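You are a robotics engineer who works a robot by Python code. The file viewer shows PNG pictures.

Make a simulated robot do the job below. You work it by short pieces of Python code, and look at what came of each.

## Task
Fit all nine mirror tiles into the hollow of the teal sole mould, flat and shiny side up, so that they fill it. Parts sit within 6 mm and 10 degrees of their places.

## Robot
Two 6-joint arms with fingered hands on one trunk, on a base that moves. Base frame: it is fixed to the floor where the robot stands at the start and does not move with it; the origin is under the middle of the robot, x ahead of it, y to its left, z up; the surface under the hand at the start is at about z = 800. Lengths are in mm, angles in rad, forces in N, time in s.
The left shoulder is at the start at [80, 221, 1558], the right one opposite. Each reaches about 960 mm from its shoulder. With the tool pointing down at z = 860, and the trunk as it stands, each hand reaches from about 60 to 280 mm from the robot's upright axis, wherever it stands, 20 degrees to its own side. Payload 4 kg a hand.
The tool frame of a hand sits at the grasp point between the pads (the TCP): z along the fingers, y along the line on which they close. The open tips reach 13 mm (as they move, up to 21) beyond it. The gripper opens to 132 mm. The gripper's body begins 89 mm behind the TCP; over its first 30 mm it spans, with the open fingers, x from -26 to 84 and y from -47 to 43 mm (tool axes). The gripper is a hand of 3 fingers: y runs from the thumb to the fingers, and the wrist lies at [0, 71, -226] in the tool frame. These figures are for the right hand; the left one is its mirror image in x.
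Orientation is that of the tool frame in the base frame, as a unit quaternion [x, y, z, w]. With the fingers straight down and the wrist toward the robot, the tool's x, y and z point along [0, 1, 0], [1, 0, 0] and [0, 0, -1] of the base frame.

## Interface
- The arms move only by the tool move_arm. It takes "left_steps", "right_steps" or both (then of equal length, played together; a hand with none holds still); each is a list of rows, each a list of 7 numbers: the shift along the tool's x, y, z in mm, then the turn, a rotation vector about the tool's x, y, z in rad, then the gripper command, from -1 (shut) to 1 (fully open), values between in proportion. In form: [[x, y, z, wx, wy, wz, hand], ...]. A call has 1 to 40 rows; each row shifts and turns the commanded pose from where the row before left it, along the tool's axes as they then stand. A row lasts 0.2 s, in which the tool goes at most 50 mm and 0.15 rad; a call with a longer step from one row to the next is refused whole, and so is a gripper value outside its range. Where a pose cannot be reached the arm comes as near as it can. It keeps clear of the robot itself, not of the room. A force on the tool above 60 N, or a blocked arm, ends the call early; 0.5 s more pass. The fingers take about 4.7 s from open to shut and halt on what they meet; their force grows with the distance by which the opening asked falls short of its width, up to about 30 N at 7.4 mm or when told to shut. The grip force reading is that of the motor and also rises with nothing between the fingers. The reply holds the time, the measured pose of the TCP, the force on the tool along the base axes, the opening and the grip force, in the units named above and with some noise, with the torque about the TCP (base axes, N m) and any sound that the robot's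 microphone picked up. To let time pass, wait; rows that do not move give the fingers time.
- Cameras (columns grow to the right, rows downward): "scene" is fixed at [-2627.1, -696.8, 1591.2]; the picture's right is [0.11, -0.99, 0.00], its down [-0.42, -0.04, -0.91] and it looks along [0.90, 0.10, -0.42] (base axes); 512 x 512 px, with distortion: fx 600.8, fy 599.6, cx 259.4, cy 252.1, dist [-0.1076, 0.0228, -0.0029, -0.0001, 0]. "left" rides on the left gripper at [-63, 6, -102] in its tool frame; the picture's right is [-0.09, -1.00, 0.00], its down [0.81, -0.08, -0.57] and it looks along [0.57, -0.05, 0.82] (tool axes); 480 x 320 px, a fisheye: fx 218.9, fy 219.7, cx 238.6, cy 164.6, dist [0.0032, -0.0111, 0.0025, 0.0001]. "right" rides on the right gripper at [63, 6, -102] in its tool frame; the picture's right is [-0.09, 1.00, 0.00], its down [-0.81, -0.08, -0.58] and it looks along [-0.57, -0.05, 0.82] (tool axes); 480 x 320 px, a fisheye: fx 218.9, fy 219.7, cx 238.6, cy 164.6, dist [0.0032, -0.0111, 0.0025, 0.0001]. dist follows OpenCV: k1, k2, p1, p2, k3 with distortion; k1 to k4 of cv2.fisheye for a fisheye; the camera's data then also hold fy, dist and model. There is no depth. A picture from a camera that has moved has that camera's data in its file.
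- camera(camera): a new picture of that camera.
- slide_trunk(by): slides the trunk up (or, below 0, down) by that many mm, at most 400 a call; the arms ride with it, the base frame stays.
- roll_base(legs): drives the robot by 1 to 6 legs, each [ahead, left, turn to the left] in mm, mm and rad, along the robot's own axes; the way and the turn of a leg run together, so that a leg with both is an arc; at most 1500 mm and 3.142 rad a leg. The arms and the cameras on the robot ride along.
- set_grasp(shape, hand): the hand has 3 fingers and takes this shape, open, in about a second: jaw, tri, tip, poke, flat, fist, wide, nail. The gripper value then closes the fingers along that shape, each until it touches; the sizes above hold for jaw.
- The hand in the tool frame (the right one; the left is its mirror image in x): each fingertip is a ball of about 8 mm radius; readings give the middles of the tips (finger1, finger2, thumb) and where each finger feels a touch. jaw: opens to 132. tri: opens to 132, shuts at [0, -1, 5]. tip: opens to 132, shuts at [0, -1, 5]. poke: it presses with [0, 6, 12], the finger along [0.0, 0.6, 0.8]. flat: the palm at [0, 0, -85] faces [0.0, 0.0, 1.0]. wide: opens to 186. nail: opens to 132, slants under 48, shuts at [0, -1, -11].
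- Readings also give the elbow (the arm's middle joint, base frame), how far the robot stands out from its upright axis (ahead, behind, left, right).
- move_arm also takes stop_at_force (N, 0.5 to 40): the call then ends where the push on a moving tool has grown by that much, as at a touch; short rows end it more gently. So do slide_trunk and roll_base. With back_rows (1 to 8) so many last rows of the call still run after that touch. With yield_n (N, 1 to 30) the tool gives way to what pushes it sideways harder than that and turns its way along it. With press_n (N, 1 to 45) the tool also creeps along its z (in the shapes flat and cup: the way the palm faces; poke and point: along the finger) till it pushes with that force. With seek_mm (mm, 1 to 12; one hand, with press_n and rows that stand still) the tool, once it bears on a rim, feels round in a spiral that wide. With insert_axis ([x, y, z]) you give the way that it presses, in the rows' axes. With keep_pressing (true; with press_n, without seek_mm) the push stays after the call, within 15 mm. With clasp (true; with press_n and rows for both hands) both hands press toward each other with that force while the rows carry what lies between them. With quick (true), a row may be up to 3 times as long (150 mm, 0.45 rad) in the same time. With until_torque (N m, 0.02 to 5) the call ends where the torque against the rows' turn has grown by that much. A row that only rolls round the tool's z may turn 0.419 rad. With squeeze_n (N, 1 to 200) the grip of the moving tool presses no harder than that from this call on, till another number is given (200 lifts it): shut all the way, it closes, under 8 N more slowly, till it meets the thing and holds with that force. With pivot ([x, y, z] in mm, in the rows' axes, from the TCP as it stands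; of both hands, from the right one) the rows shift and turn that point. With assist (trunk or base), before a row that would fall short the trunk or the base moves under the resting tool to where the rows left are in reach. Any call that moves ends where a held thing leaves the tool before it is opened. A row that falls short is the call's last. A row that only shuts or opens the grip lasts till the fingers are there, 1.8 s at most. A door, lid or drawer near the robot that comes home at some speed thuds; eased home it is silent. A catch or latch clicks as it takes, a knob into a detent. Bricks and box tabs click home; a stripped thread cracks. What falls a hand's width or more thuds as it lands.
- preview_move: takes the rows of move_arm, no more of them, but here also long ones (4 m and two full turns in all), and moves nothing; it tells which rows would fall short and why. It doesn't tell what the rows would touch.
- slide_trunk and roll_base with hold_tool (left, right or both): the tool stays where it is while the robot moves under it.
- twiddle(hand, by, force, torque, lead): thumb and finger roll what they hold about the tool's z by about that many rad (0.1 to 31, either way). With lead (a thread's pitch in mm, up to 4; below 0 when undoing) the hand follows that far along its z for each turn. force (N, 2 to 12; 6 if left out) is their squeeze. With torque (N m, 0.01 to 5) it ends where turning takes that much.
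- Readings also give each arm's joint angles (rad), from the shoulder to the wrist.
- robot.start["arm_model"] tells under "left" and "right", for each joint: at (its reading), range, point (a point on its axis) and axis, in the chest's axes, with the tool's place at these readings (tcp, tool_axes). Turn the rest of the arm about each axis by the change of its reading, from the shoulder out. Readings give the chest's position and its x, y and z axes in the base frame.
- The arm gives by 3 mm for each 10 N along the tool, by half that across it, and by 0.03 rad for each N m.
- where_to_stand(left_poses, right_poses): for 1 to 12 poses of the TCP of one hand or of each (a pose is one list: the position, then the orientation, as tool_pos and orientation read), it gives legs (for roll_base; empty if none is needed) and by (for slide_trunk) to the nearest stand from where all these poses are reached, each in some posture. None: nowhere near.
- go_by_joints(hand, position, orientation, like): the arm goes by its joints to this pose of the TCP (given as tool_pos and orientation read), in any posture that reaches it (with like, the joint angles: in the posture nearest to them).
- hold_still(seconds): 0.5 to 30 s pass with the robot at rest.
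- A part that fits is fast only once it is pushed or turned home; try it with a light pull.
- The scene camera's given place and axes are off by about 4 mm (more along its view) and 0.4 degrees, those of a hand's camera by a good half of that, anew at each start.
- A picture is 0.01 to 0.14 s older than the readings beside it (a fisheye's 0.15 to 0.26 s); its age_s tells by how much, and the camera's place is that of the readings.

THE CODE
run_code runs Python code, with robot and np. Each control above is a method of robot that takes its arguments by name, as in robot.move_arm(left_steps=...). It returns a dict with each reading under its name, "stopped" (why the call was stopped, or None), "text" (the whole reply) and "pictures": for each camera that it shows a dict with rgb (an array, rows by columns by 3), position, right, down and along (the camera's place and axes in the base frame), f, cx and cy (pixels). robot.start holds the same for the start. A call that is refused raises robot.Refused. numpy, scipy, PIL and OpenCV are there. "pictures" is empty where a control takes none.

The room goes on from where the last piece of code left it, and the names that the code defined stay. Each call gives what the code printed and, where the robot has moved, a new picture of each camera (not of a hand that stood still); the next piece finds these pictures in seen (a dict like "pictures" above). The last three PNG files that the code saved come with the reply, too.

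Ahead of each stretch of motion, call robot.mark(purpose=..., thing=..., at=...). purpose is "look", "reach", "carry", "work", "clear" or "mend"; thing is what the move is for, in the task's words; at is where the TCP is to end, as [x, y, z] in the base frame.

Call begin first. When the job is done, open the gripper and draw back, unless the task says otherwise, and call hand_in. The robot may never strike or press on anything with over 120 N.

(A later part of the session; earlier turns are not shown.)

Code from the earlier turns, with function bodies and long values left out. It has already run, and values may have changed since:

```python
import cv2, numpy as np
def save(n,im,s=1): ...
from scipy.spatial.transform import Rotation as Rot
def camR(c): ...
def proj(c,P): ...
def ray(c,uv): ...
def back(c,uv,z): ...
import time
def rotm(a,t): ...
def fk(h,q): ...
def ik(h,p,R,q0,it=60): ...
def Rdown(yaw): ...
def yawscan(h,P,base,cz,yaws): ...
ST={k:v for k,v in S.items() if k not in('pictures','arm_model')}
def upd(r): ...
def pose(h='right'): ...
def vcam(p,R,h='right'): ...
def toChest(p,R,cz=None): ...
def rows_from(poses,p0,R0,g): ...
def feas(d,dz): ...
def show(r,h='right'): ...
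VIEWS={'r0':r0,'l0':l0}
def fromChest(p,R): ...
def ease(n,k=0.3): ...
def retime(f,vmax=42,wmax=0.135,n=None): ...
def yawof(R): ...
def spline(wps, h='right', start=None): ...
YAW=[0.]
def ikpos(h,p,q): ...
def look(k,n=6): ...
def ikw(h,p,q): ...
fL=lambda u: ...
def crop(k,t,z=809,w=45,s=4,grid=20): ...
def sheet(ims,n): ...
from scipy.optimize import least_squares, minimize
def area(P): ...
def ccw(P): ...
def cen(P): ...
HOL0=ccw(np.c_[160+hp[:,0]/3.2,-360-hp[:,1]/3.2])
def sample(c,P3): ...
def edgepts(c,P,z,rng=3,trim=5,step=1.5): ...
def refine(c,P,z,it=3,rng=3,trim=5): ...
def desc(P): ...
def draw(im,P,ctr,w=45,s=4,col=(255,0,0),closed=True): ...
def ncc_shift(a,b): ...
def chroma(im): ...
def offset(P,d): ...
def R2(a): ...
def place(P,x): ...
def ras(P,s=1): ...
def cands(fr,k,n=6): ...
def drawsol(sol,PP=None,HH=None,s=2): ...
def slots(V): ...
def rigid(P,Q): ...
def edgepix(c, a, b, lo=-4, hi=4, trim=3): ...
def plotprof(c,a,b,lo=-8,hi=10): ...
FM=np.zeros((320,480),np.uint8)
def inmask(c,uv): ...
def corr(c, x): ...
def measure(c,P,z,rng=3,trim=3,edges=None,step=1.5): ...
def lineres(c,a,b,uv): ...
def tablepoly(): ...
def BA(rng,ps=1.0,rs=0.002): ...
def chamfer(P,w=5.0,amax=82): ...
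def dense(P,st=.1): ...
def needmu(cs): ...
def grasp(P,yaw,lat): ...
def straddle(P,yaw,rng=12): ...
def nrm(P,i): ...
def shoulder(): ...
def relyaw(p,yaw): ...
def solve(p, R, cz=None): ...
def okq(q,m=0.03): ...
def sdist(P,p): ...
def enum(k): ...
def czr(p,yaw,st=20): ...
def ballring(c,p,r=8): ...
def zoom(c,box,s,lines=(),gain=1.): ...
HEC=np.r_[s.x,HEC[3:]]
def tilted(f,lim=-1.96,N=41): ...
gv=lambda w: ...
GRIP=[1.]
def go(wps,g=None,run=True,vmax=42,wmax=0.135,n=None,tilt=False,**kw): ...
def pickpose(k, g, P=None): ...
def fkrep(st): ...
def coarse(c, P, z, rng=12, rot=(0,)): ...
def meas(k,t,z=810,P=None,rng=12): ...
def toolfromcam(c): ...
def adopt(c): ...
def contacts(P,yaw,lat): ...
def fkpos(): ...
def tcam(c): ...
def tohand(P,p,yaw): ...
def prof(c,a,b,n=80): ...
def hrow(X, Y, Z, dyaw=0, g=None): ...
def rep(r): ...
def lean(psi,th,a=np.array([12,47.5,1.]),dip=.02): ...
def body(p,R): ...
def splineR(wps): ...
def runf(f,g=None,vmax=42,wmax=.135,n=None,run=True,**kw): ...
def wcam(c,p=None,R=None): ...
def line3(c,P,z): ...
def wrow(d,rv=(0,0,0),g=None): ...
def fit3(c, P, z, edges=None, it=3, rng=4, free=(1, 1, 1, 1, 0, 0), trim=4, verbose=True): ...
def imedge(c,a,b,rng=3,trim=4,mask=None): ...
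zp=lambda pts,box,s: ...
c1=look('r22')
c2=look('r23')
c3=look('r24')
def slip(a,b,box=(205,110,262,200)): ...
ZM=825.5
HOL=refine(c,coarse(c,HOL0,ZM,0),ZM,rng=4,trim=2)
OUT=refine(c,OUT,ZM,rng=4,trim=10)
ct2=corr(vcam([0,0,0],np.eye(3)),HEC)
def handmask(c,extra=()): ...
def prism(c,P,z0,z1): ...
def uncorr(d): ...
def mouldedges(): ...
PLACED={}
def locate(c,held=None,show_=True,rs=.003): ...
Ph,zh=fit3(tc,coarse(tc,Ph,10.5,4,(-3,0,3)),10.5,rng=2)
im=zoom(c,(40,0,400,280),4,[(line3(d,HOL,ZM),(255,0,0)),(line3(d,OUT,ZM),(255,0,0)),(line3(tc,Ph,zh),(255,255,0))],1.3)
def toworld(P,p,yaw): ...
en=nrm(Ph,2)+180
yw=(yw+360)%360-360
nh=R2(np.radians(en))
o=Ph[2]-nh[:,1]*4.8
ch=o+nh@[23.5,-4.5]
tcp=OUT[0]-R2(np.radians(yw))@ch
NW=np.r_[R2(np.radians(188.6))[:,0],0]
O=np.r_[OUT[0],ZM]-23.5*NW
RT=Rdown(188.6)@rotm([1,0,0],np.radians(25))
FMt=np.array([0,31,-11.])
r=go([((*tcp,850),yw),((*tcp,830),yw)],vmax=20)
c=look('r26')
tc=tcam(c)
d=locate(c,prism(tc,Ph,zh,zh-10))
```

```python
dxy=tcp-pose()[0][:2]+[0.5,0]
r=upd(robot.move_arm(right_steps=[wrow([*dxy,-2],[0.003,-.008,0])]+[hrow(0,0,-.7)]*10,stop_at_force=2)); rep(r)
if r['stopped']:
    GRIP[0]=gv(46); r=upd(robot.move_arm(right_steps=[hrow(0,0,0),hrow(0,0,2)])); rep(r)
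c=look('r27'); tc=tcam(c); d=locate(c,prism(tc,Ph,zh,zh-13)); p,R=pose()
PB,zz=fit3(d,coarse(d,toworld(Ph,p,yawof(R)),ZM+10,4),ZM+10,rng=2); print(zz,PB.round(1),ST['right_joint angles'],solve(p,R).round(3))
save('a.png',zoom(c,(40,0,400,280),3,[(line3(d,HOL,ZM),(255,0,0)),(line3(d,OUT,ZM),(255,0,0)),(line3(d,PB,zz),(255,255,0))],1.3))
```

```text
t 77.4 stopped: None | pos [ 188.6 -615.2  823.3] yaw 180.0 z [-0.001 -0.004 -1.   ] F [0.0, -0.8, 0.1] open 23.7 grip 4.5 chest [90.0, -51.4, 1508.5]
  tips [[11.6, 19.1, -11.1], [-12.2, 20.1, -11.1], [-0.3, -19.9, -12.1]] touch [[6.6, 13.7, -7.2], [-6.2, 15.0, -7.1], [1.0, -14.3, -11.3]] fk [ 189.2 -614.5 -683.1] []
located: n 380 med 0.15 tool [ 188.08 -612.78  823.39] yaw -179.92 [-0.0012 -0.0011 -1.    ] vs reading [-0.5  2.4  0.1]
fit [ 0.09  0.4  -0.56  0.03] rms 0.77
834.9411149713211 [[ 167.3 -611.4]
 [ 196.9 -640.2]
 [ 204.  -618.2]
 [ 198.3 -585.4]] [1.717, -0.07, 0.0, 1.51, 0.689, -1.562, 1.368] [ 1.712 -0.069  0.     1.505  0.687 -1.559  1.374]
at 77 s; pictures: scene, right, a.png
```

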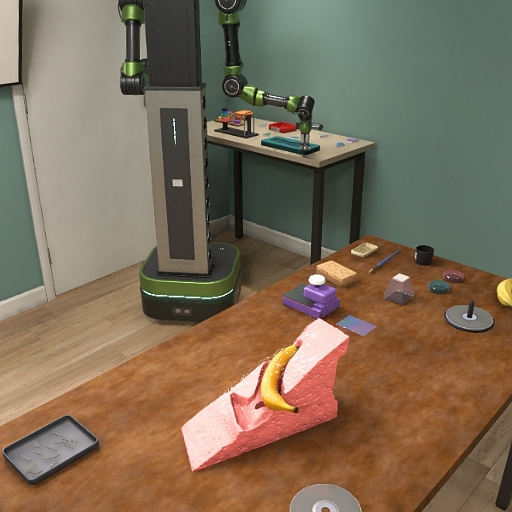

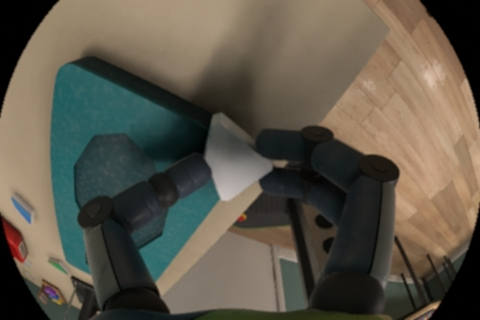

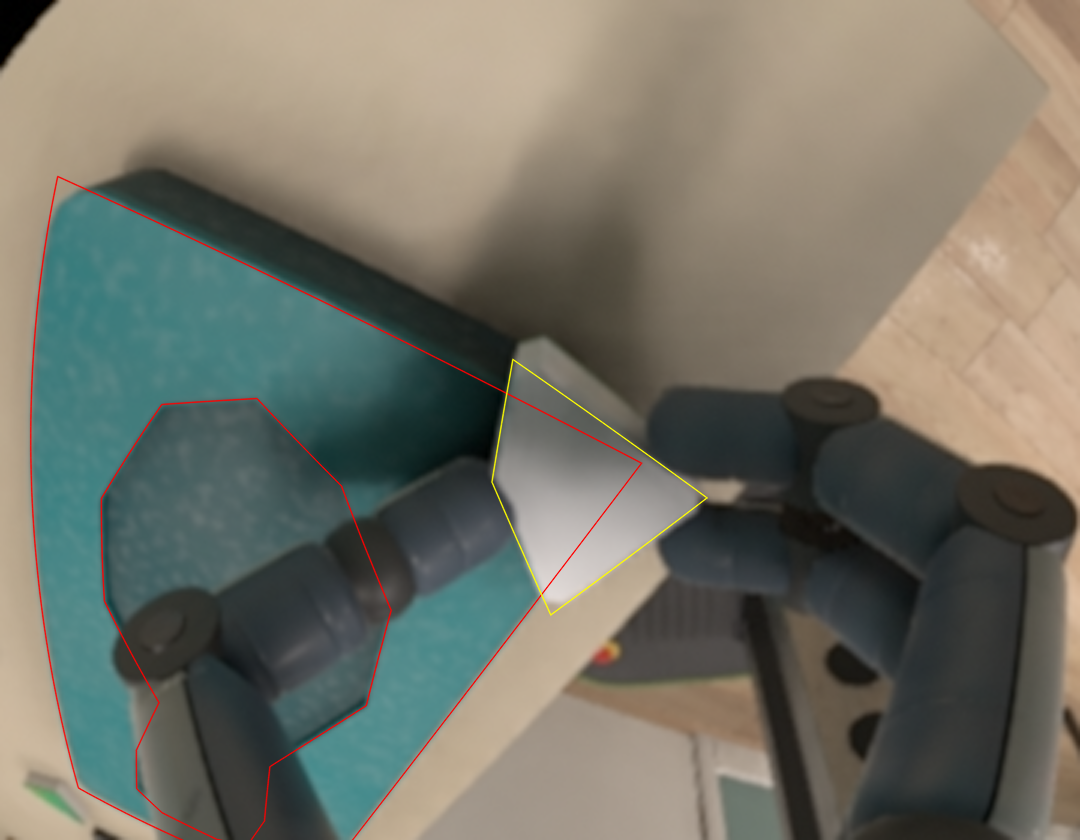

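```python
r=upd(robot.move_arm(right_steps=[wrow([0,-1,-.3])]+[hrow(0,0,-.6)]*8,stop_at_force=2)); rep(r)
c=look('r28'); tc=tcam(c); d=locate(c,prism(tc,Ph,zh,zh-13))
if r['stopped']:
    GRIP[0]=gv(46); r=upd(robot.move_arm(right_steps=[hrow(0,0,0),hrow(0,0,2)])); rep(r)
c=look('r29'); tc=tcam(c); d=locate(c,prism(tc,Ph,zh,zh-13)); p,R=pose()
PB,zz=fit3(d,coarse(d,toworld(Ph,p,yawof(R)),ZM+10,4),ZM+10,rng=2); print(zz,PB.round(1))
save('a.png',zoom(c,(40,0,400,280),3,[(line3(d,HOL,ZM),(255,0,0)),(line3(d,OUT,ZM),(255,0,0)),(line3(d,PB,zz),(255,255,0))],1.3))
```

```text
t 78.4 stopped: stopped in row 3 (right hand): the force on the tool changed by as much as was asked; the commanded pose now lies on the row's line, as far along as the tool got | pos [ 188.7 -614.4  823. ] yaw -179.8 z [-0.001 -0.004 -1.   ] F [0.2, 2.1, 1.3] open 22.5 grip 4.7 chest [90.1, -51.0, 1508.5]
  tips [[11.6, 19.1, -11.1], [-12.2, 20.1, -11.1], [-0.9, -21.1, -11.4]] touch [[6.8, 14.0, -6.1], [-6.0, 15.3, -7.7], [-0.4, -16.0, -8.2]] fk [ 187.8 -615.2 -682.4] []
located: n 380 med 0.19 tool [ 187.86 -613.45  822.72] yaw -179.84 [-0.0002 -0.001  -1.    ] vs reading [-0.8  1.  -0.3]
t 80.2 stopped: None | pos [ 188.  -615.6  823.8] yaw 180.0 z [-0.001 -0.004 -1.   ] F [0.9, 0.5, -0.7] open 48.0 grip 0.1 chest [90.0, -51.3, 1508.5]
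  tips [[12.3, 31.4, -9.6], [-11.7, 31.4, -10.3], [-0.2, -32.9, -12.0]] touch None fk [ 187.6 -615.1 -681.5] []
located: n 400 med 0.11 tool [ 187.5  -613.49  823.35] yaw -179.90 [-0.     -0.0008 -1.    ] vs reading [-0.5  2.1 -0.4]
fit [-0.28  0.63 -1.09  0.01] rms 0.86
834.414991810442 [[ 165.3 -613.5]
 [ 194.5 -642.8]
 [ 202.  -620.9]
 [ 196.7 -588.1]]
at 80 s; pictures: scene, right, a.png
```

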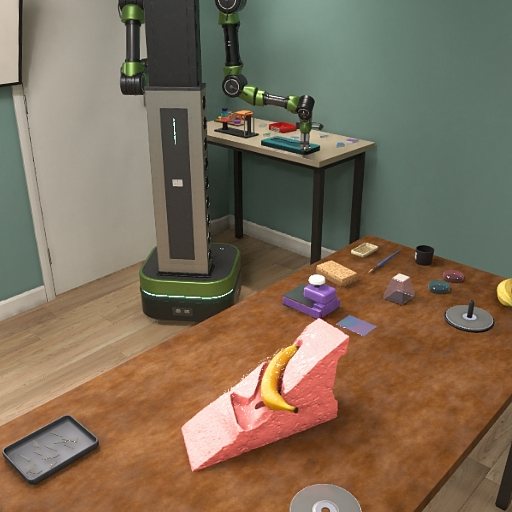

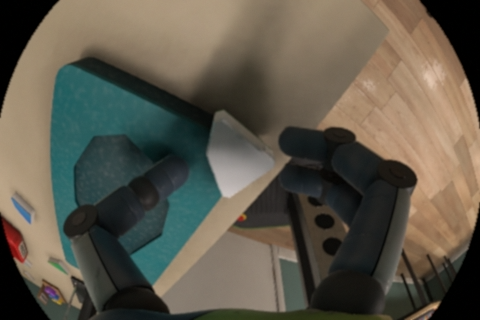

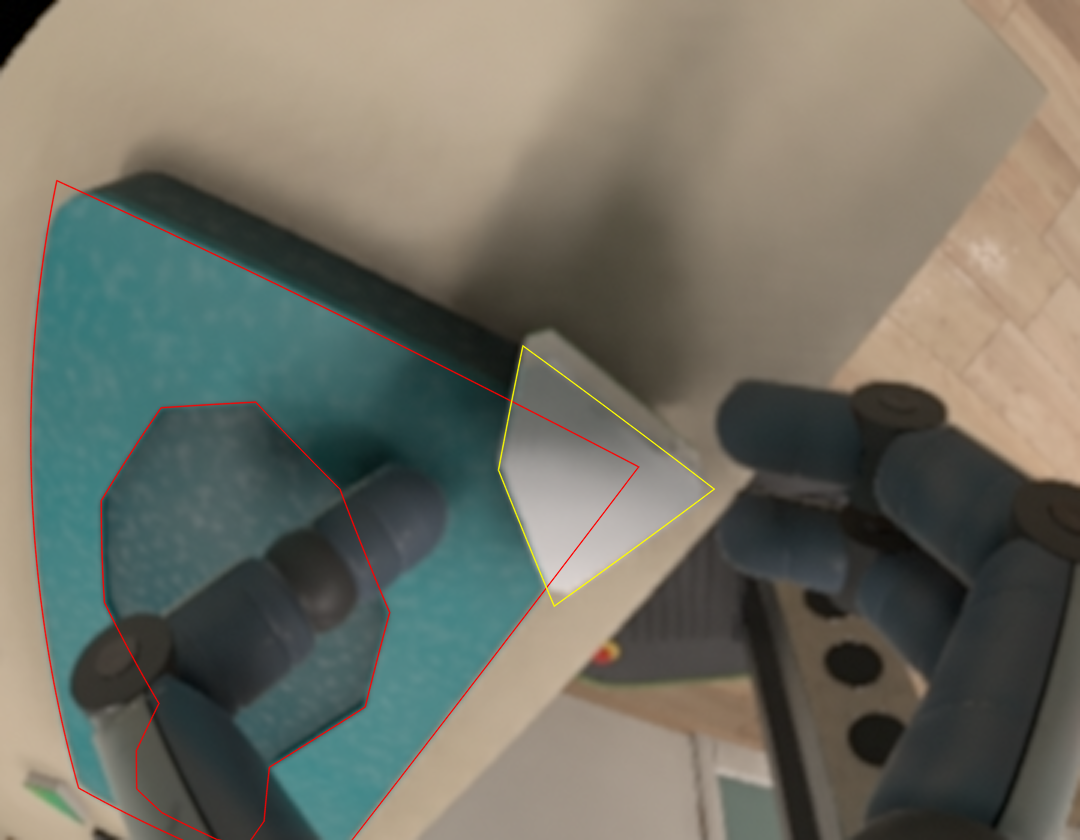

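```python
PB=PB+[0,.5]; an=nrm(PB,2)+180; NW=np.r_[R2(np.radians(an))[:,0],0]; TW=np.r_[R2(np.radians(an))[:,1],0]; o=np.r_[PB[2],ZM]
ts=np.arange(-20,5,.1); t0=ts[np.argmin([abs(sdist(PB,(o+27*NW+(t+12)*TW)[:2])-sdist(PB,(o+27*NW+(t-12)*TW)[:2])) for t in ts])]; O=o+t0*TW
print(an,t0,[(round(sdist(PB,(O+27*NW+k*TW)[:2]),1),round(sdist(OUT,(O+27*NW+k*TW)[:2]),1)) for k in (12,-12)])
FMt=np.array([0,31.4,-10.])
def fp(s,h,tl,yaw=an):
    R=Rdown(yaw)@rotm([1,0,0],np.radians(tl)); return O+NW*s+[0,0,h]-R@FMt,R
def arc(ph):
    st=27-2.5*min(1,ph/30); a=np.radians(ph); return fp(st*np.cos(a)+7.2*np.sin(a),st*np.sin(a)-7.2*np.cos(a),20+ph/18)
W1=[fp(40.5,5,7,186),fp(38.5,-5,16),fp(35,-9.5,19.5),fp(27,-9.5,20)]+[arc(a) for a in (0,15,30,45)]
for p,R in W1: print(solve(p,R).round(3),(p+R@[0,-32.9,-12])[2].round(1)-ZM)
r=runf(splineR(W1),vmax=4,wmax=.06,stop_at_force=6)
if isinstance(r,dict): c=look('r30'); save('a.png',zoom(c,(150,70,370,240),5,[],1.4))
```

```text
189.10514078764044 -8.999999999999844 [(2.9, 12.7), (2.8, 10.6)]
[ 1.768 -0.02   0.     1.424  0.776 -1.674  1.242] 14.799999999999955
[ 1.839  0.042  0.     1.285  0.876 -1.772  1.122] 14.600000000000023
[ 1.859  0.064  0.     1.225  0.918 -1.791  1.092] 13.799999999999955
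[ 1.844  0.057  0.     1.23   0.932 -1.782  1.101] 14.399999999999977
[ 1.844  0.055  0.     1.241  0.933 -1.787  1.107] 16.700000000000045
[ 1.85   0.052  0.     1.261  0.947 -1.808  1.121] 24.399999999999977
[ 1.852  0.048  0.     1.28   0.963 -1.824  1.136] 31.600000000000023
[ 1.852  0.043  0.     1.299  0.98  -1.839  1.151] 38.700000000000045
t 84.0 stopped: None | pos [ 211.2 -613.1  840. ] yaw -171.1 z [ 0.38   0.052 -0.924] F [1.1, -0.7, 0.5] open 46.9 grip 0.0 chest [89.9, -51.5, 1508.5]
  tips [[12.3, 31.4, -9.6], [-12.6, 32.0, -9.7], [-0.2, -32.9, -12.0]] touch None fk [ 211.5 -612.6 -664.6] []
at 84 s; pictures: scene, right, a.png
```

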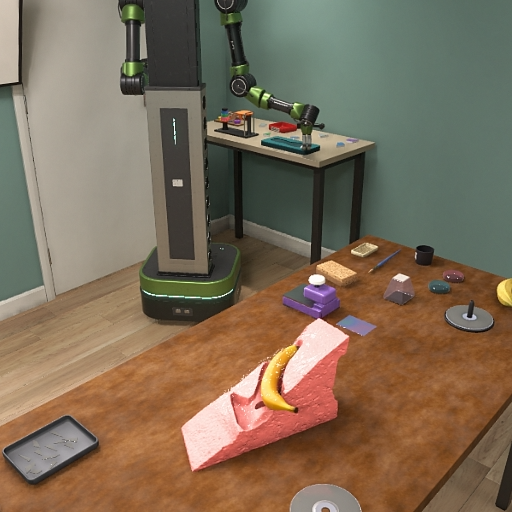

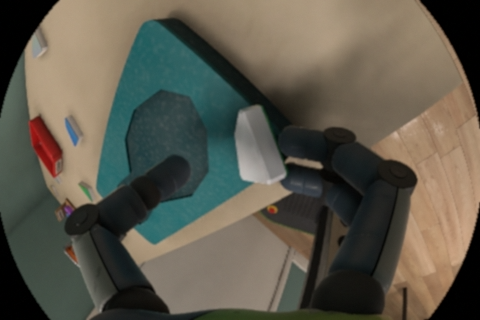

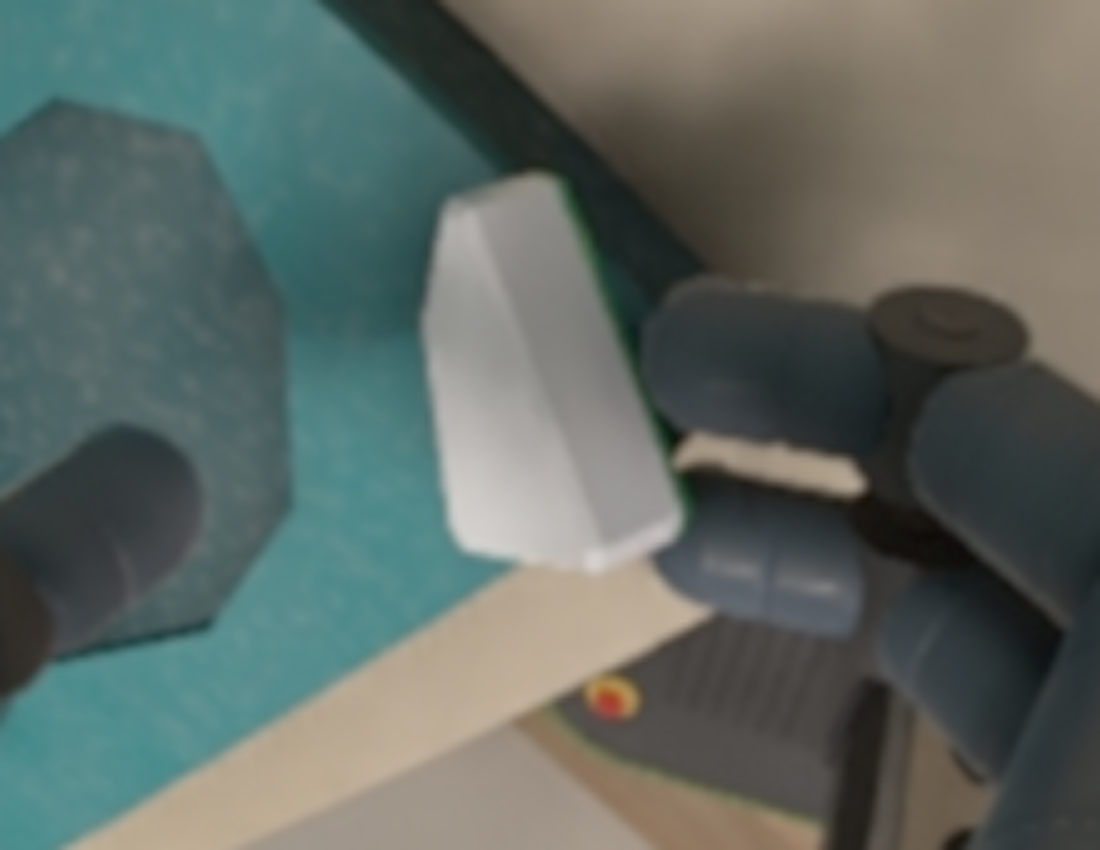

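```python
W2=[arc(a) for a in (60,75,90)]+[fp(-2,26.5,25),fp(-10,28.5,23),fp(-12,42,12),fp(-4,52,0)]
r=runf(splineR(W2),vmax=5,wmax=.09,stop_at_force=6); YAW[0]=-171
if isinstance(r,dict): c=look('r31'); save('a.png',zoom(c,(110,30,370,240),4,[],1.4))
```

```text
t 87.5 stopped: None | pos [ 235.3 -605.2  869.8] yaw -170.8 z [ 0.005 -0.004 -1.   ] F [0.2, 0.1, -0.4] open 46.9 grip 0.1 chest [90.1, -51.3, 1508.5]
  tips [[12.3, 31.4, -9.6], [-12.6, 32.0, -9.7], [-0.2, -32.9, -12.0]] touch None fk [ 236.  -604.8 -635.5] []
at 87 s; pictures: scene, right, a.png
```

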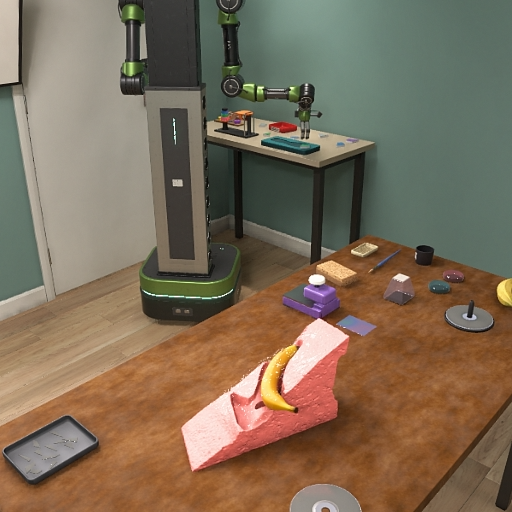

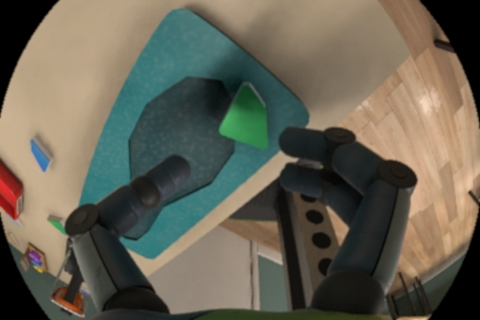

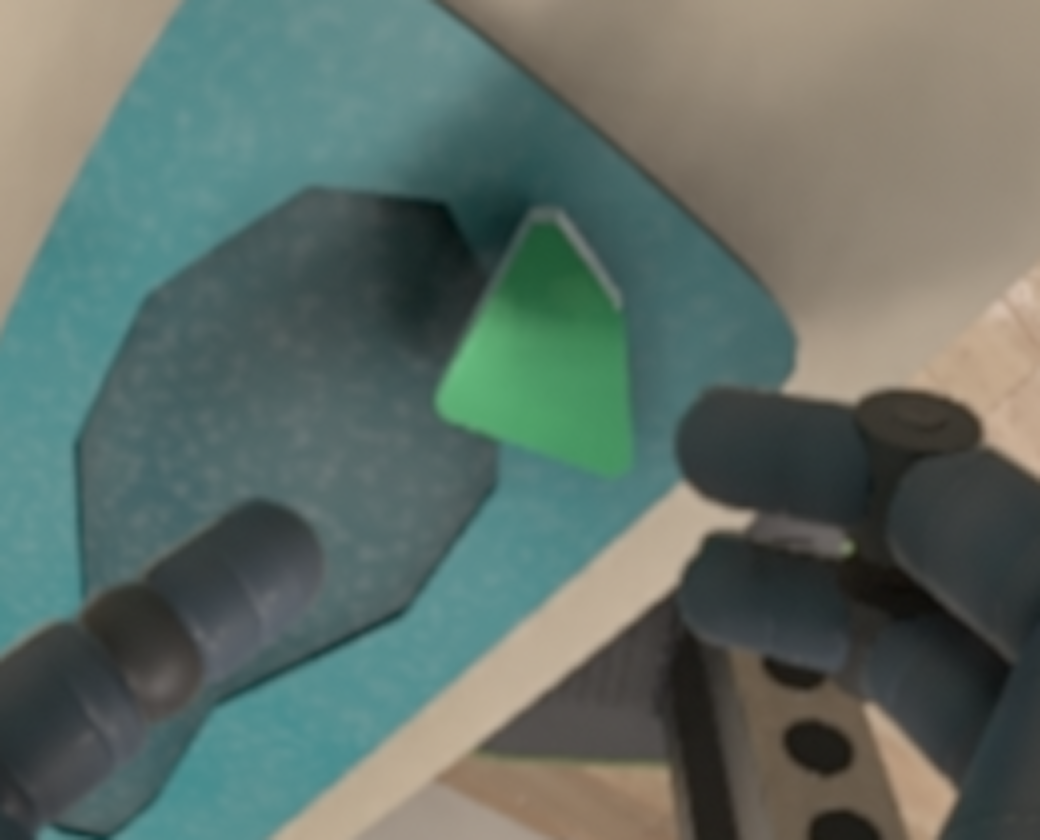

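```python
c=VIEWS['r31']; hb=np.array([(244,80),(252,80),(270,105),(271,150),(262,152),(217,135),(217,126)]); d=locate(c,hb)
keep=(ST['right_tool_pos'],ST['right_orientation'])
locate(VIEWS['r30'],np.array([(233,105),(265,100),(290,175),(270,188),(238,184)])); locate(VIEWS['r3']); ST['right_tool_pos'],ST['right_orientation']=keep
def inwall(cam,a,b):
    t=(b-a)[:2]; return np.cross(t,(cam['position']-a)[:2])>0
def mouldBA(vs):
    global HOL,OUT
    def un(x): return [corr(wcam(VIEWS[v]),x[6*i:6*i+6]) for i,v in enumerate(vs)],x[6*len(vs):-8].reshape(-1,2),x[-8:].reshape(-1,2)
    def f(x,rep_=False):
        cams,Hh,Oo=un(x); r=[(x[:6*len(vs)].reshape(-1,6)/[1.5,1.5,1.5,.003,.003,.003]).ravel(),((Hh-HOL)/2).ravel(),((Oo-OUT)/2).ravel()]
        for v,cm in zip(vs,cams):
            o=[]
            for a,b,uv,(nm,i) in VIEWS[v]['M']:
                P=Hh if nm=='hol' else Oo
                if nm=='out' and not inwall(cm,a,b): continue
                e=lineres(cm,np.r_[P[i],ZM],np.r_[P[(i+1)%len(P)],ZM],uv); o.append(f'{nm[0]}{i}:{np.median(e):.2f}'); r.append(np.sign(e)*np.sqrt(np.log1p((e/.3)**2))*.3/.12*np.sqrt(min(1,4/len(uv)))*(1 if nm=='hol' else .6))
            if rep_: print(v,*o)
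        return np.concatenate(r)
    s=least_squares(f,np.r_[np.zeros(6*len(vs)),HOL.ravel(),OUT.ravel()],x_scale='jac',max_nfev=60); f(s.x,True); cams,Hh,Oo=un(s.x); print(s.x[:6*len(vs)].reshape(-1,6).round(3)); print((Hh-HOL).round(1).T); HOL,OUT=Hh,Oo
    for v,cm in zip(vs,cams): VIEWS[v]['cam']=cm
mouldBA(['r3','r25','r26','r29','r30','r31']); print(desc(HOL)); print(desc(OUT))
d=locate(c,hb)
P0=back(d,[(268,154),(266,106),(246,78),(216,132)],ZM+10)[:,:2]; PB=refine(d,P0,ZM+10,rng=2,trim=4); SL=slots(HOL); print(desc(PB)); print(desc(SL['B']))
for v,i in (('r29',7),('r29',1),('r26',7),('r31',1),('r30',7)):
    a,b=HOL[i],HOL[i+1]; zs=np.arange(2,-8,-.5); V=np.mean([sample(VIEWS[v]['cam'],np.c_[np.tile(a+(b-a)*f,(len(zs),1)),ZM+zs]) for f in np.linspace(.55,.9,15)],0); print(v,i,V[:,0].round().astype(int),V[:,1].round().astype(int))
print(zs)
save('a.png',draw(draw(crop(d,(260,-600),ZM,60,8,10),HOL,(260,-600),60,8),PB,(260,-600),60,8))
```

```text
located: n 508 med 0.17 tool [ 236.33 -604.19  867.71] yaw -170.81 [ 0.0102  0.0148 -0.9998] vs reading [ 1.   1.  -2.1]
located: n 424 med 0.14 tool [ 210.68 -611.69  839.05] yaw -171.04 [ 0.3799  0.0572 -0.9232] vs reading [-0.5  1.4 -0.9]
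located: n 641 med 0.06 tool [ 337.06 -542.87  954.31] yaw 49.97 [ 0.0044 -0.0035 -1.    ] vs reading [-0.6  0.2 -1.5]
r3 h0:-0.03 h1:0.02 h2:-0.11 h3:0.02 h4:-0.03 h5:0.05 h6:0.00 h7:-0.13 h8:-0.21 h9:-0.09 h10:0.08 h11:0.00 h12:0.01 h13:-0.02 h14:0.01 o0:-0.01 o1:0.14 o2:0.20 o3:0.04
r25 h2:0.09 h3:-0.02 h4:0.02 h5:0.01 h6:-0.05 h7:0.01 h8:0.04 h9:0.16 h10:-0.09 o1:-0.14 o2:0.29 o3:-0.05
r26 h1:-0.00 h2:0.01 h4:-0.05 h5:0.04 h6:-0.03 h7:-0.02 h8:0.02 o1:-0.00 o3:-0.02
r29 h1:0.00 h2:-0.06 h4:0.05 h5:-0.08 h6:0.09 h7:-0.09 o1:0.05 o3:0.02
r30 h1:0.04 h2:-0.03 h3:0.00 h4:0.04 h5:-0.00 h6:0.01 h7:0.00 h8:0.02 o1:0.01 o2:-0.07 o3:-0.01
r31 h0:0.03 h1:-0.05 h2:0.09 h4:-0.02 h5:-0.03 h6:-0.03 h7:0.14 h8:0.01 h14:0.03 o1:-0.08 o2:-0.16 o3:-0.04
[[ 0.701 -0.821  0.186 -0.    -0.003 -0.   ]
 [ 0.479  0.773  1.773 -0.003  0.    -0.004]
 [ 0.778  0.492 -0.349 -0.001  0.002  0.001]
 [ 1.194  0.884  0.506 -0.001 -0.001 -0.001]
 [ 0.937  0.187  0.149 -0.003  0.001  0.001]
 [-0.014 -1.987  0.901 -0.013 -0.007 -0.003]]
[[ 0.6  0.2 -0.1  0.1 -0.1  0.   0.1  0.7  0.5  0.9 -0.3  0.6  0.7  0.5  0.6]
 [ 0.3 -0.3 -0.3  0.  -0.7 -0.7 -0.6 -0.4 -0.2 -0.2 -0.9 -0.1  0.1  0.2  0.1]]
<169> 52.4 <203> 62.5 <154> 40.5 <151> 35.1 <151> 24.2 <125> 23.7 <142> 38.3 <156> 39.8 <157> 45.8 <217> 47.3 <171> 43.6 <139> 20.0 <135> 28.5 <138> 17.3 <131> 38.0  area 13816
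<90> 128.1 <90> 287.0 <90> 127.6 <91> 285.9  area 36618
located: n 508 med 0.10 tool [ 236.21 -604.9   868.69] yaw -170.81 [ 0.0112  0.0105 -0.9999] vs reading [ 0.9  0.3 -1.1]
<61> 33.7 <152> 25.6 <61> 43.3 <87> 40.3  area 1076
<60> 35.1 <151> 24.2 <64> 43.5 <84> 42.5  area 1123
r29 7 [55 53 50 45 39 34 28 24 21 21 24 28 32 35 38 41 43 44 45 45] [106 103  98  90  82  74  66  59  53  51  52  53  56  58  60  62  63  64  65  65]
r29 1 [56 54 50 45 39 33 27 22 19 19 20 24 28 33 37 40 42 44 45 45] [108 103  97  89  79  70  60  52  46  43  43  44  48  51  55  58  60  61  62  63]
r26 7 [54 53 50 45 39 33 29 26 23 21 25 28 32 35 38 40 43 44 44 45] [104 101  97  89  81  73  66  61  55  51  53  55  57  59  60  62  64  65  65  66]
r31 1 [59 56 53 48 42 35 29 24 20 20 22 25 30 35 39 43 45 47 48 49] [109 104  97  89  79  69  60  51  45  42  41  44  47  52  56  59  62  64  65  66]
r30 7 [51 49 46 42 37 31 26 22 19 19 21 24 28 32 36 39 41 42 43 43] [98 95 89 83 75 67 59 52 47 45 44 46 49 52 55 58 59 60 61 62]
[ 2.   1.5  1.   0.5  0.  -0.5 -1.  -1.5 -2.  -2.5 -3.  -3.5 -4.  -4.5 -5.  -5.5 -6.  -6.5 -7.  -7.5]
at 87 s; pictures: a.png
```

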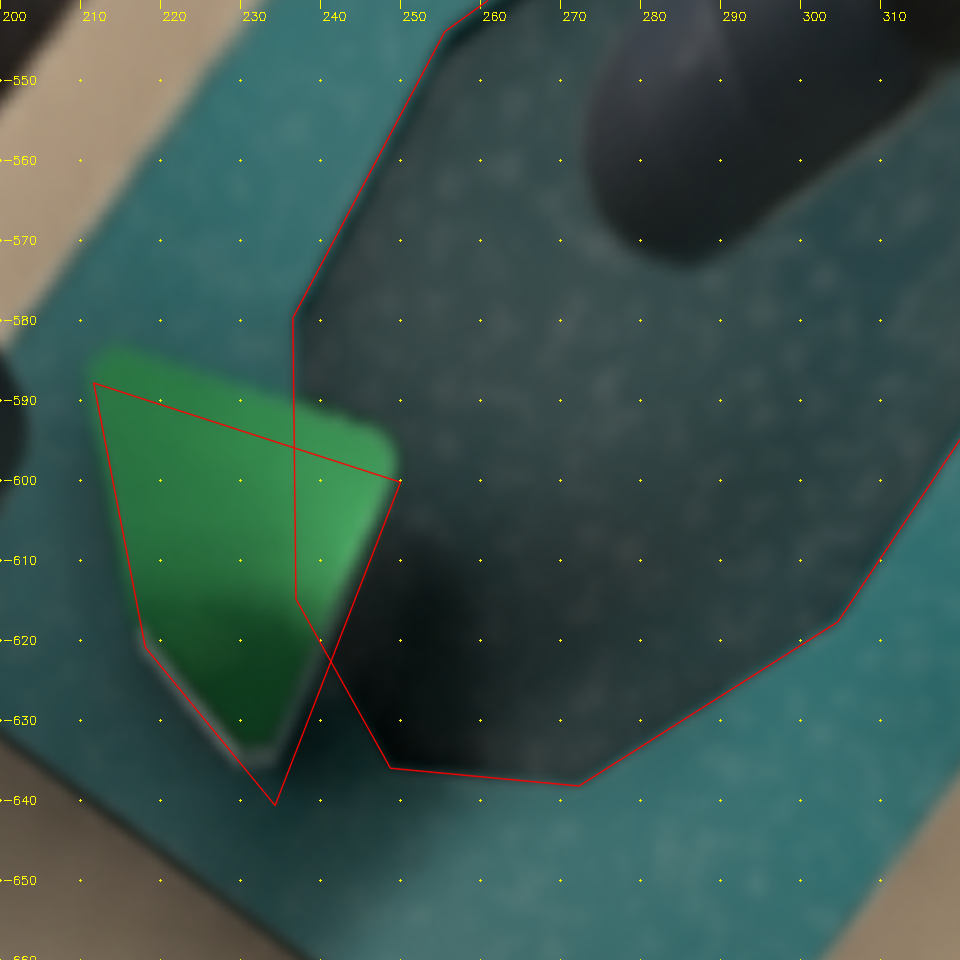

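```python
print(c['age_s'],toolfromcam(c)[0],toolfromcam(c)[1][:,2])
r=upd(robot.hold_still(seconds=0.5)); rep(r)
c=look('r32'); print(slip(VIEWS['r31'],c,(130,60,220,160))); d=locate(c,hb)
PB=refine(d,PB,ZM+10,rng=2,trim=4); print(desc(PB),PB.round(1))
save('a.png',draw(crop(d,(230,-612),ZM+10,35,12,10),PB,(230,-612),35,12))
```

```text
0.24 [ 236.22601068 -606.25108514  869.09314846] [ 0.0042785  -0.00302562 -0.99998627]
t 88.0 stopped: None | pos [ 235.3 -605.   869.8] yaw -170.8 z [ 0.005 -0.004 -1.   ] F [0.2, 0.0, -0.1] open 46.9 grip 0.2 chest [90.1, -51.3, 1508.5]
  tips [[12.3, 31.4, -9.6], [-12.6, 32.0, -9.7], [-0.2, -32.9, -12.0]] touch None fk [ 236.  -604.4 -635.5] []
[-2.64 -0.2 ]
located: n 506 med 0.11 tool [ 234.43 -604.42  869.21] yaw -170.81 [-0.0003  0.0042 -1.    ] vs reading [-0.9  0.6 -0.6]
<63> 32.5 <151> 26.3 <61> 43.4 <86> 40.0  area 1077 [[ 212.  -588.1]
 [ 217.5 -620.1]
 [ 234.2 -640.5]
 [ 250.2 -600.1]]
at 88 s; pictures: scene, a.png
```

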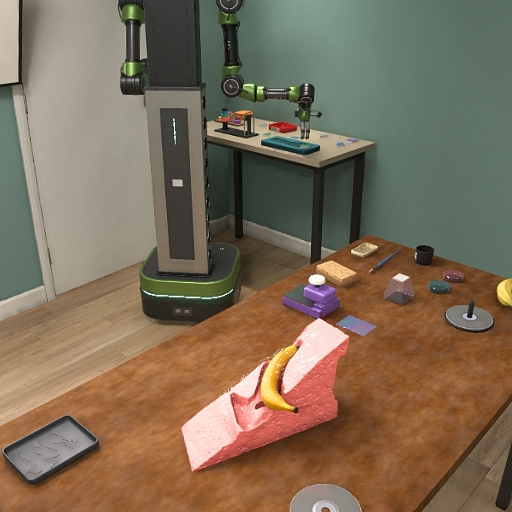

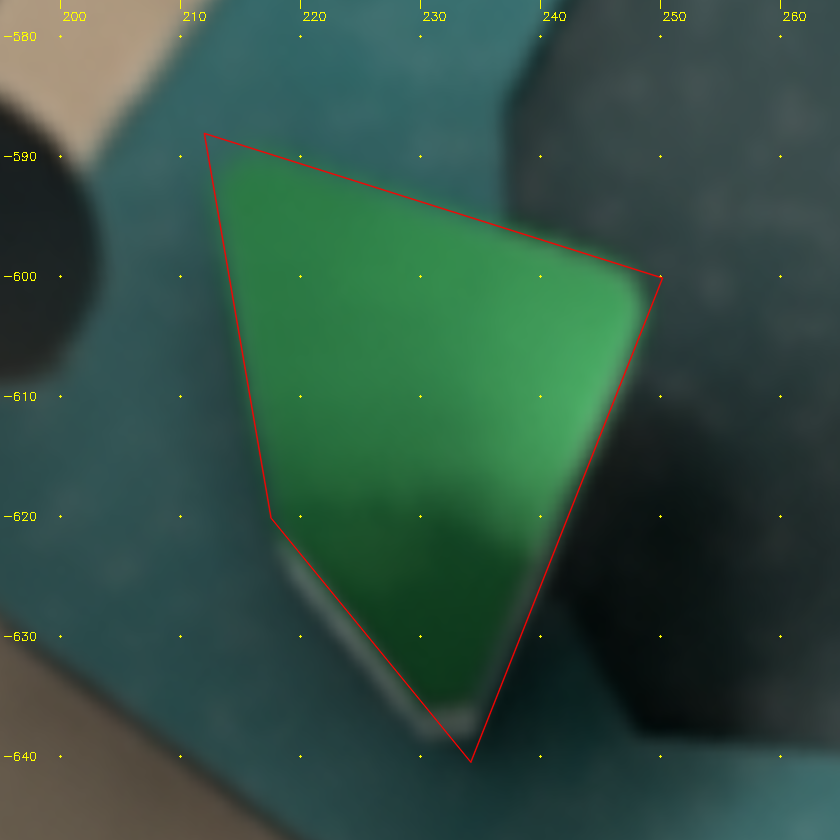

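```python
from scipy.special import ndtr
YC=np.array([[.299,.587,.114],[-.169,-.331,.5],[.5,-.419,-.081]])
def fitedge(c,a,b,depth=10.,rng=2.,trim=(4,4),mask=None,side=(115,110,100),wall=False):
    # top edge a->b of a ccw outline (or of the hollow, wall=True); returns image points on it, and a quality
    a=np.array(a,float);b=np.array(b,float); L=np.linalg.norm(b-a); t=(b-a)/L; a2,b2=a+t*trim[0],b-t*trim[1]
    if L-sum(trim)<4: return np.zeros((0,2)),0
    def bw(p):
        u=proj(c,p); T=proj(c,p+t*.1)-u; T/=np.linalg.norm(T); v=proj(c,p-[0,0,depth])-u; x=-v[0]*T[1]+v[1]*T[0]; return min(x,0) if wall else max(x,0)
    w0,w1=bw(a2),bw(b2); o=edgepix(c,a2,b2,-3.2-rng*.6+min(w0,w1,0),3.2+rng*.6+max(w0,w1,0),0)
    if o is None: return np.zeros((0,2)),0
    px,s,dd,uv,S_,T=o; m=FM if mask is None else mask; ok=m[px[:,1],px[:,0]]>0
    sb=(s//1.5).astype(int); good=np.bincount(sb,ok,sb.max()+1 if len(sb) else 1)/np.maximum(np.bincount(sb,minlength=1),1)>.85 if len(sb) else []
    if not len(sb): return np.zeros((0,2)),0
    ok&=good[sb]; px,s,dd=px[ok],s[ok],dd[ok]
    if len(s)<40 or np.ptp(s)<4: return np.zeros((0,2)),0
    V=c['rgbf'][px[:,1],px[:,0]]@YC.T; w=w0+(w1-w0)*s/S_[-1]; u=(s-s.mean())/max(np.ptp(s)/2,1); sp=YC@np.array(side,float)
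    def res(x):
        e=dd-x[0]-x[1]*u; out=[]
        for ch,sg,wt,ps in ((0,.9,1,35),(1,1.4,1,5),(2,1.4,1,5)):
            A1=ndtr((e-np.minimum(w,0))/sg); A2=ndtr((e-np.maximum(w,0))/sg); i_,s_,o_=1-A1,A1-A2,A2
            A=np.c_[i_,o_,s_,i_*u,o_*u,s_*u,i_*u*u,o_*u*u,i_*(e-np.minimum(w,0)),o_*(e-np.maximum(w,0))]
            lam=3*np.array([0,0,1/ps,.02,.02,.1,.05,.05,3,3]); mu=np.zeros(10); mu[2]=sp[ch]
            k=np.linalg.solve(A.T@A+np.diag(lam**2+1e-6),A.T@V[:,ch]+lam**2*mu); out+=[wt*(A@k-V[:,ch]),lam*(k-mu)]
        return np.concatenate(out)
    gs=np.arange(-rng,rng+.01,.5); cs=np.array([np.sum(res([g,0])**2) for g in gs])*(1+.15*(gs/rng)**2)
    s_=least_squares(lambda x:np.r_[res(x),x[1]*4],[gs[cs.argmin()],0],method='lm',diff_step=1e-3,max_nfev=40,x_scale=[1,1]) if False else least_squares(lambda x:np.r_[res(x),x[1]*4],[gs[cs.argmin()]+.01,0.01],max_nfev=12)
    x=s_.x; rms=np.sqrt(np.mean(s_.fun**2)); sd=np.hypot(.08,3*rms/max(np.linalg.norm(s_.jac[:,0]),1e-6))
    if abs(x[0])>rng+1: return np.zeros((0,2)),0
    ss=np.quantile(s,[.1,.37,.63,.9]); uu=(ss-s.mean())/max(np.ptp(s)/2,1); P=np.c_[np.interp(ss,S_,uv[:,0]),np.interp(ss,S_,uv[:,1])]; N=np.c_[-np.interp(ss,S_,T[:,1]),np.interp(ss,S_,T[:,0])]
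    return P+N*(x[0]+x[1]*uu)[:,None],sd
def trims(P):
    o=[]
    for i in range(len(P)):
        a=P[i-1]-P[i]; b=P[(i+1)%len(P)]-P[i]; an=np.arccos(a@b/np.linalg.norm(a)/np.linalg.norm(b)); o.append(2.5/np.sin(an/2)+(3 if an<.7 else 1.5) if an<np.radians(100) else 2)
    return o
def fittile(c,P,z,mode='rigid',mask=None,rng=2.,it=2,verbose=True):
    # mode: rigid (x,y,turn), z (also height), free (each edge), 6 (full pose)
    n=len(P); tr=trims(P); c0=cen(P)
    def mk(x):
        if mode=='free': return np.c_[P+x.reshape(-1,2),np.full(n,z)]
        Q=(P-c0)@R2(x[2]/25).T; return np.c_[Q+c0+x[:2],z+x[3]+Q@x[4:6]/25]
    x=np.zeros(2*n if mode=='free' else 6); pw=np.full(2*n,.4) if mode=='free' else np.array({'rigid':[.1,.1,.1,100,100,100],'z':[.1,.1,.1,.1,100,100],'6':[.1,.1,.1,.2,.3,.3]}[mode])
    for k in range(it):
        Q=mk(x); M=[(i,*fitedge(c,Q[i],Q[(i+1)%n],10,rng if k==0 else 1.,(tr[i],tr[(i+1)%n]),mask)) for i in range(n)]; M=[e for e in M if len(e[1])]
        if not M: print('no edges'); return P,z
        f=lambda x:np.concatenate([lineres(c,mk(x)[i],mk(x)[(i+1)%n],uv)/sd/2 for i,uv,sd in M]+[x*pw])
        x=least_squares(f,x,loss='soft_l1').x
    Q=mk(x)
    if verbose: print('  fit',mode,x.round(2) if mode!='free' else desc(Q[:,:2]),'| res',[(i,round(float(lineres(c,Q[i],Q[(i+1)%n],uv).mean()),2),round(float(sd),2)) for i,uv,sd in M])
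    return (Q[:,:2],float(Q[:,2].mean())) if mode!='6' else (Q[:,:2],Q[:,2])
t=time.time()
PB,_=fittile(d,PB,ZM+10,'free'); print(time.time()-t)
tc=tcam(VIEWS['r7']); Q,_=fittile(tc,np.array([[2.1,29.2],[-14.5,-2.5],[-13.7,-24.1],[24.4,-4.6]]),-3.2,'free',handmask(VIEWS['r7']))
for i in (1,2,4,5,6,7,8):
    a,b=np.r_[HOL[i],ZM],np.r_[HOL[i+1],ZM]; uv,sd=fitedge(d,a,b,4,1.5,(2,2),c['mask'],(15,35,35),True)
    if len(uv): print(i,lineres(d,a,b,uv).round(2),round(sd,2))
save('a.png',draw(crop(d,(230,-612),ZM+10,35,12,10),PB,(230,-612),35,12))
```

```text
fit free <62> 33.6 <152> 23.6 <63> 43.1 <83> 40.3  area 1051 | res [(0, -0.0, 0.1), (1, 0.0, 0.09), (2, -0.0, 0.16), (3, 0.0, 0.13)]
0.20963144302368164
  fit free <62> 35.4 <150> 21.8 <65> 42.7 <83> 40.5  area 1055 | res [(0, 0.0, 0.09), (1, -0.0, 0.09), (2, -0.0, 0.1), (3, 0.0, 0.09)]
1 [-0.29 -0.3  -0.3  -0.3 ] 0.09
2 [-0.33 -0.32 -0.32 -0.31] 0.09
4 [ 0.27  0.15  0.03 -0.08] 0.15
5 [-0.11 -0.09 -0.07 -0.05] 0.11
6 [-0.03 -0.05 -0.07 -0.09] 0.09
7 [-0.28 -0.29 -0.31 -0.32] 0.1
8 [-0.17 -0.15 -0.13 -0.11] 0.09
at 88 s; pictures: a.png
```

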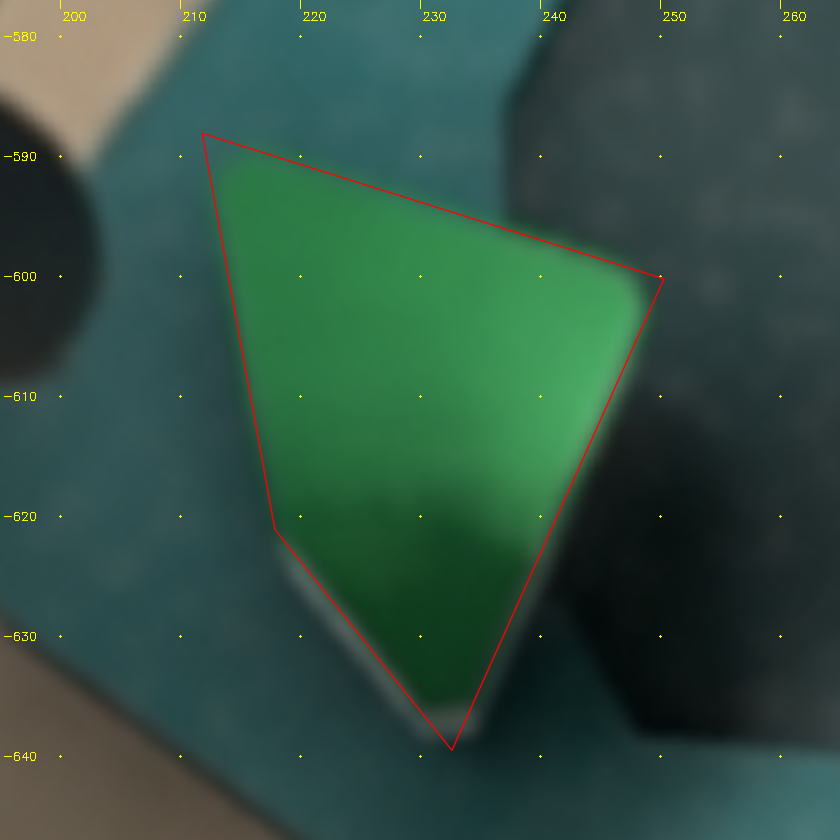

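```python
def locate(c,held=None,rs=.003):
    w=wcam(c); x=np.zeros(6)
    for rng in (6,3,1.5):
        d=corr(w,x); m=handmask(c,([held] if held is not None else [])+[prism(d,chamfer(P,5,88),ZM-2,ZM+6.3) for P in PLACED.values()]); M=[]
        for a,b,tr,nm in mouldedges():
            if nm[0]=='out' and not inwall(d,a,b): continue
            if nm[0]=='hol' and rng<2: uv,sd=fitedge(d,a,b,4,1.5,(2,2),m,(15,35,35),True)
            else: uv,sd=imedge(d,a,b,rng,tr,m),(.12 if nm[0]=='hol' else .17)
            if len(uv)>=4: M.append((a,b,uv,(*nm,sd)))
        def f(x):
            d=corr(w,x); r=[x/[2,2,2,rs,rs,rs*2]]
            for a,b,uv,nm in M: e=lineres(d,a,b,uv); k=max(.3,.15*rng); r.append(np.sign(e)*np.sqrt(np.log1p((e/k)**2))*k/nm[2]*np.sqrt(2/len(uv)))
            return np.concatenate(r)
        s=least_squares(f,x,x_scale=[1,1,1,.005,.005,.005]); x=s.x
    d=corr(w,x); e=np.concatenate([lineres(d,a,b,uv) for a,b,uv,_ in M]); p,R=toolfromcam(uncorr(d)); c['M']=[(a,b,uv,nm[:2]) for a,b,uv,nm in M]; c['cam']=d; c['mask']=m
    print('located: edges',len(M),'med %.2f'%np.median(abs(e)),'tool',p.round(2),'yaw %.2f'%yawof(R),R[:,2].round(4),'vs reading',(p-c['st']['right_tool_pos']).round(1))
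    ST['right_tool_pos']=p.round(3).tolist(); ST['right_orientation']=Rot.from_matrix(R).as_quat().tolist()
    return d
tc=tcam(VIEWS['r25']); hp_=prism(tc,Ph,zh+1,zh-13)
for v in ('r25','r28','r29'): locate(VIEWS[v],hp_)
locate(VIEWS['r30'],np.array([(233,105),(265,100),(290,175),(270,188),(238,184)])); locate(VIEWS['r3']); locate(VIEWS['r32'],hb)
mouldBA(['r3','r25','r28','r29','r30','r32']); print(desc(HOL)); SL=slots(HOL)
c=VIEWS['r32']; d=locate(c,hb); PB,_=fittile(d,PB,ZM+10,'free'); SHAPE={'B':PB.copy()}
for y in range(140,162,3):
    g=straddle(PB,y,16); print(y,g['tcp'].round(1),round(g['w'],1),g['mu'],g['lat'].round(1))
```

```text
located: edges 11 med 0.17 tool [ 212.67 -599.3   886.64] yaw -171.74 [ 0.0044  0.0021 -1.    ] vs reading [-0.6  1.9 -0.1]
located: edges 9 med 0.09 tool [ 187.26 -614.44  823.93] yaw -179.96 [-0.0041 -0.0022 -1.    ] vs reading [-1.4 -0.   0.9]
located: edges 8 med 0.12 tool [ 186.91 -614.58  824.5 ] yaw -179.96 [-0.0027 -0.0033 -1.    ] vs reading [-1.1  1.   0.7]
located: edges 11 med 0.08 tool [ 209.98 -612.78  840.31] yaw -171.17 [ 0.3763  0.0544 -0.9249] vs reading [-1.2  0.3  0.3]
located: edges 19 med 0.27 tool [ 337.34 -542.99  956.12] yaw 49.90 [ 0.0032 -0.0025 -1.    ] vs reading [-0.4  0.1  0.3]
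located: edges 11 med 0.15 tool [ 234.2  -604.5   870.06] yaw -170.69 [ 0.0014 -0.0014 -1.    ] vs reading [-1.1  0.5  0.3]
r3 h0:-0.02 h1:0.04 h2:-0.06 h3:-0.05 h4:-0.05 h5:0.04 h6:0.08 h7:-0.03 h8:-0.17 h9:-0.05 h10:0.06 h11:0.00 h12:0.00 h13:-0.00 h14:0.02 o0:-0.01 o1:0.18 o2:0.04 o3:0.12
r25 h3:0.04 h4:-0.04 h5:0.05 h6:-0.06 h7:0.01 h8:0.05 h9:0.08 h10:-0.11 o1:0.02 o2:0.63 o3:-0.10
r28 h1:-0.02 h2:0.04 h4:-0.00 h5:0.00 h6:-0.02 h7:0.07 h8:0.00 o1:-0.16 o3:-0.02
r29 h1:-0.00 h2:0.01 h4:0.01 h5:-0.01 h6:0.01 h7:0.01 o1:-0.02 o3:-0.02
r30 h1:0.00 h2:0.03 h3:-0.01 h4:-0.03 h5:0.06 h6:-0.07 h7:0.03 h8:0.06 o1:-0.02 o2:-0.12 o3:-0.03
r32 h0:0.02 h1:-0.02 h2:-0.02 h4:0.10 h5:-0.12 h6:0.10 h7:-0.07 h8:0.04 h14:-0.03 o1:0.04 o3:0.02
[[ 0.958  0.144  0.022  0.002 -0.004 -0.   ]
 [-0.026  1.062  1.083 -0.003  0.001 -0.002]
 [ 0.943 -0.127 -0.508 -0.003  0.     0.002]
 [ 0.532  0.729  0.274 -0.002  0.001 -0.001]
 [ 0.546 -0.173  0.096 -0.005  0.001  0.001]
 [ 0.582 -0.144  0.37  -0.004  0.001 -0.   ]]
[[ 0.5  0.4  0.3  0.4  0.3  0.4  0.1  0.4  0.4  0.5 -2.4  0.2 -0.   0.5  0.1]
 [ 0.2  0.1 -0.2 -0.2 -0.3 -0.1 -0.   0.1  0.3 -0.1 -3.2  0.4 -0.1 -0.5 -0.5]]
<169> 52.5 <203> 62.8 <154> 40.5 <152> 35.2 <151> 24.1 <125> 23.5 <142> 38.6 <156> 39.9 <157> 45.4 <217> 43.1 <170> 48.1 <139> 19.5 <136> 27.8 <138> 17.8 <131> 37.3  area 13787
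located: edges 11 med 0.07 tool [ 234.42 -604.48  869.7 ] yaw -170.71 [ 0.0041 -0.0004 -1.    ] vs reading [-0.9  0.5 -0.1]
  fit free <62> 33.7 <151> 23.5 <63> 43.2 <83> 40.4  area 1058 | res [(0, -0.0, 0.1), (1, 0.0, 0.09), (2, 0.0, 0.17), (3, 0.0, 0.12)]
140 [ 231.5 -606.7] 31.6 0.1875 -4.0
143 [ 231.8 -605.8] 31.2 0.109375 -5.0
146 [ 231.9 -604.9] 31.2 0.0234375 -5.9
149 [ 232.2 -603.8] 31.1 0.0546875 -7.0
152 [ 232.4 -602.9] 31.3 0.109375 -8.0
155 [ 232.6 -602. ] 31.6 0.1484375 -8.9
158 [ 232.7 -601.3] 31.9 0.1875 -9.7
161 [ 232.9 -600.5] 32.4 0.234375 -10.5
at 88 s; pictures: none, as the robot has not moved
```

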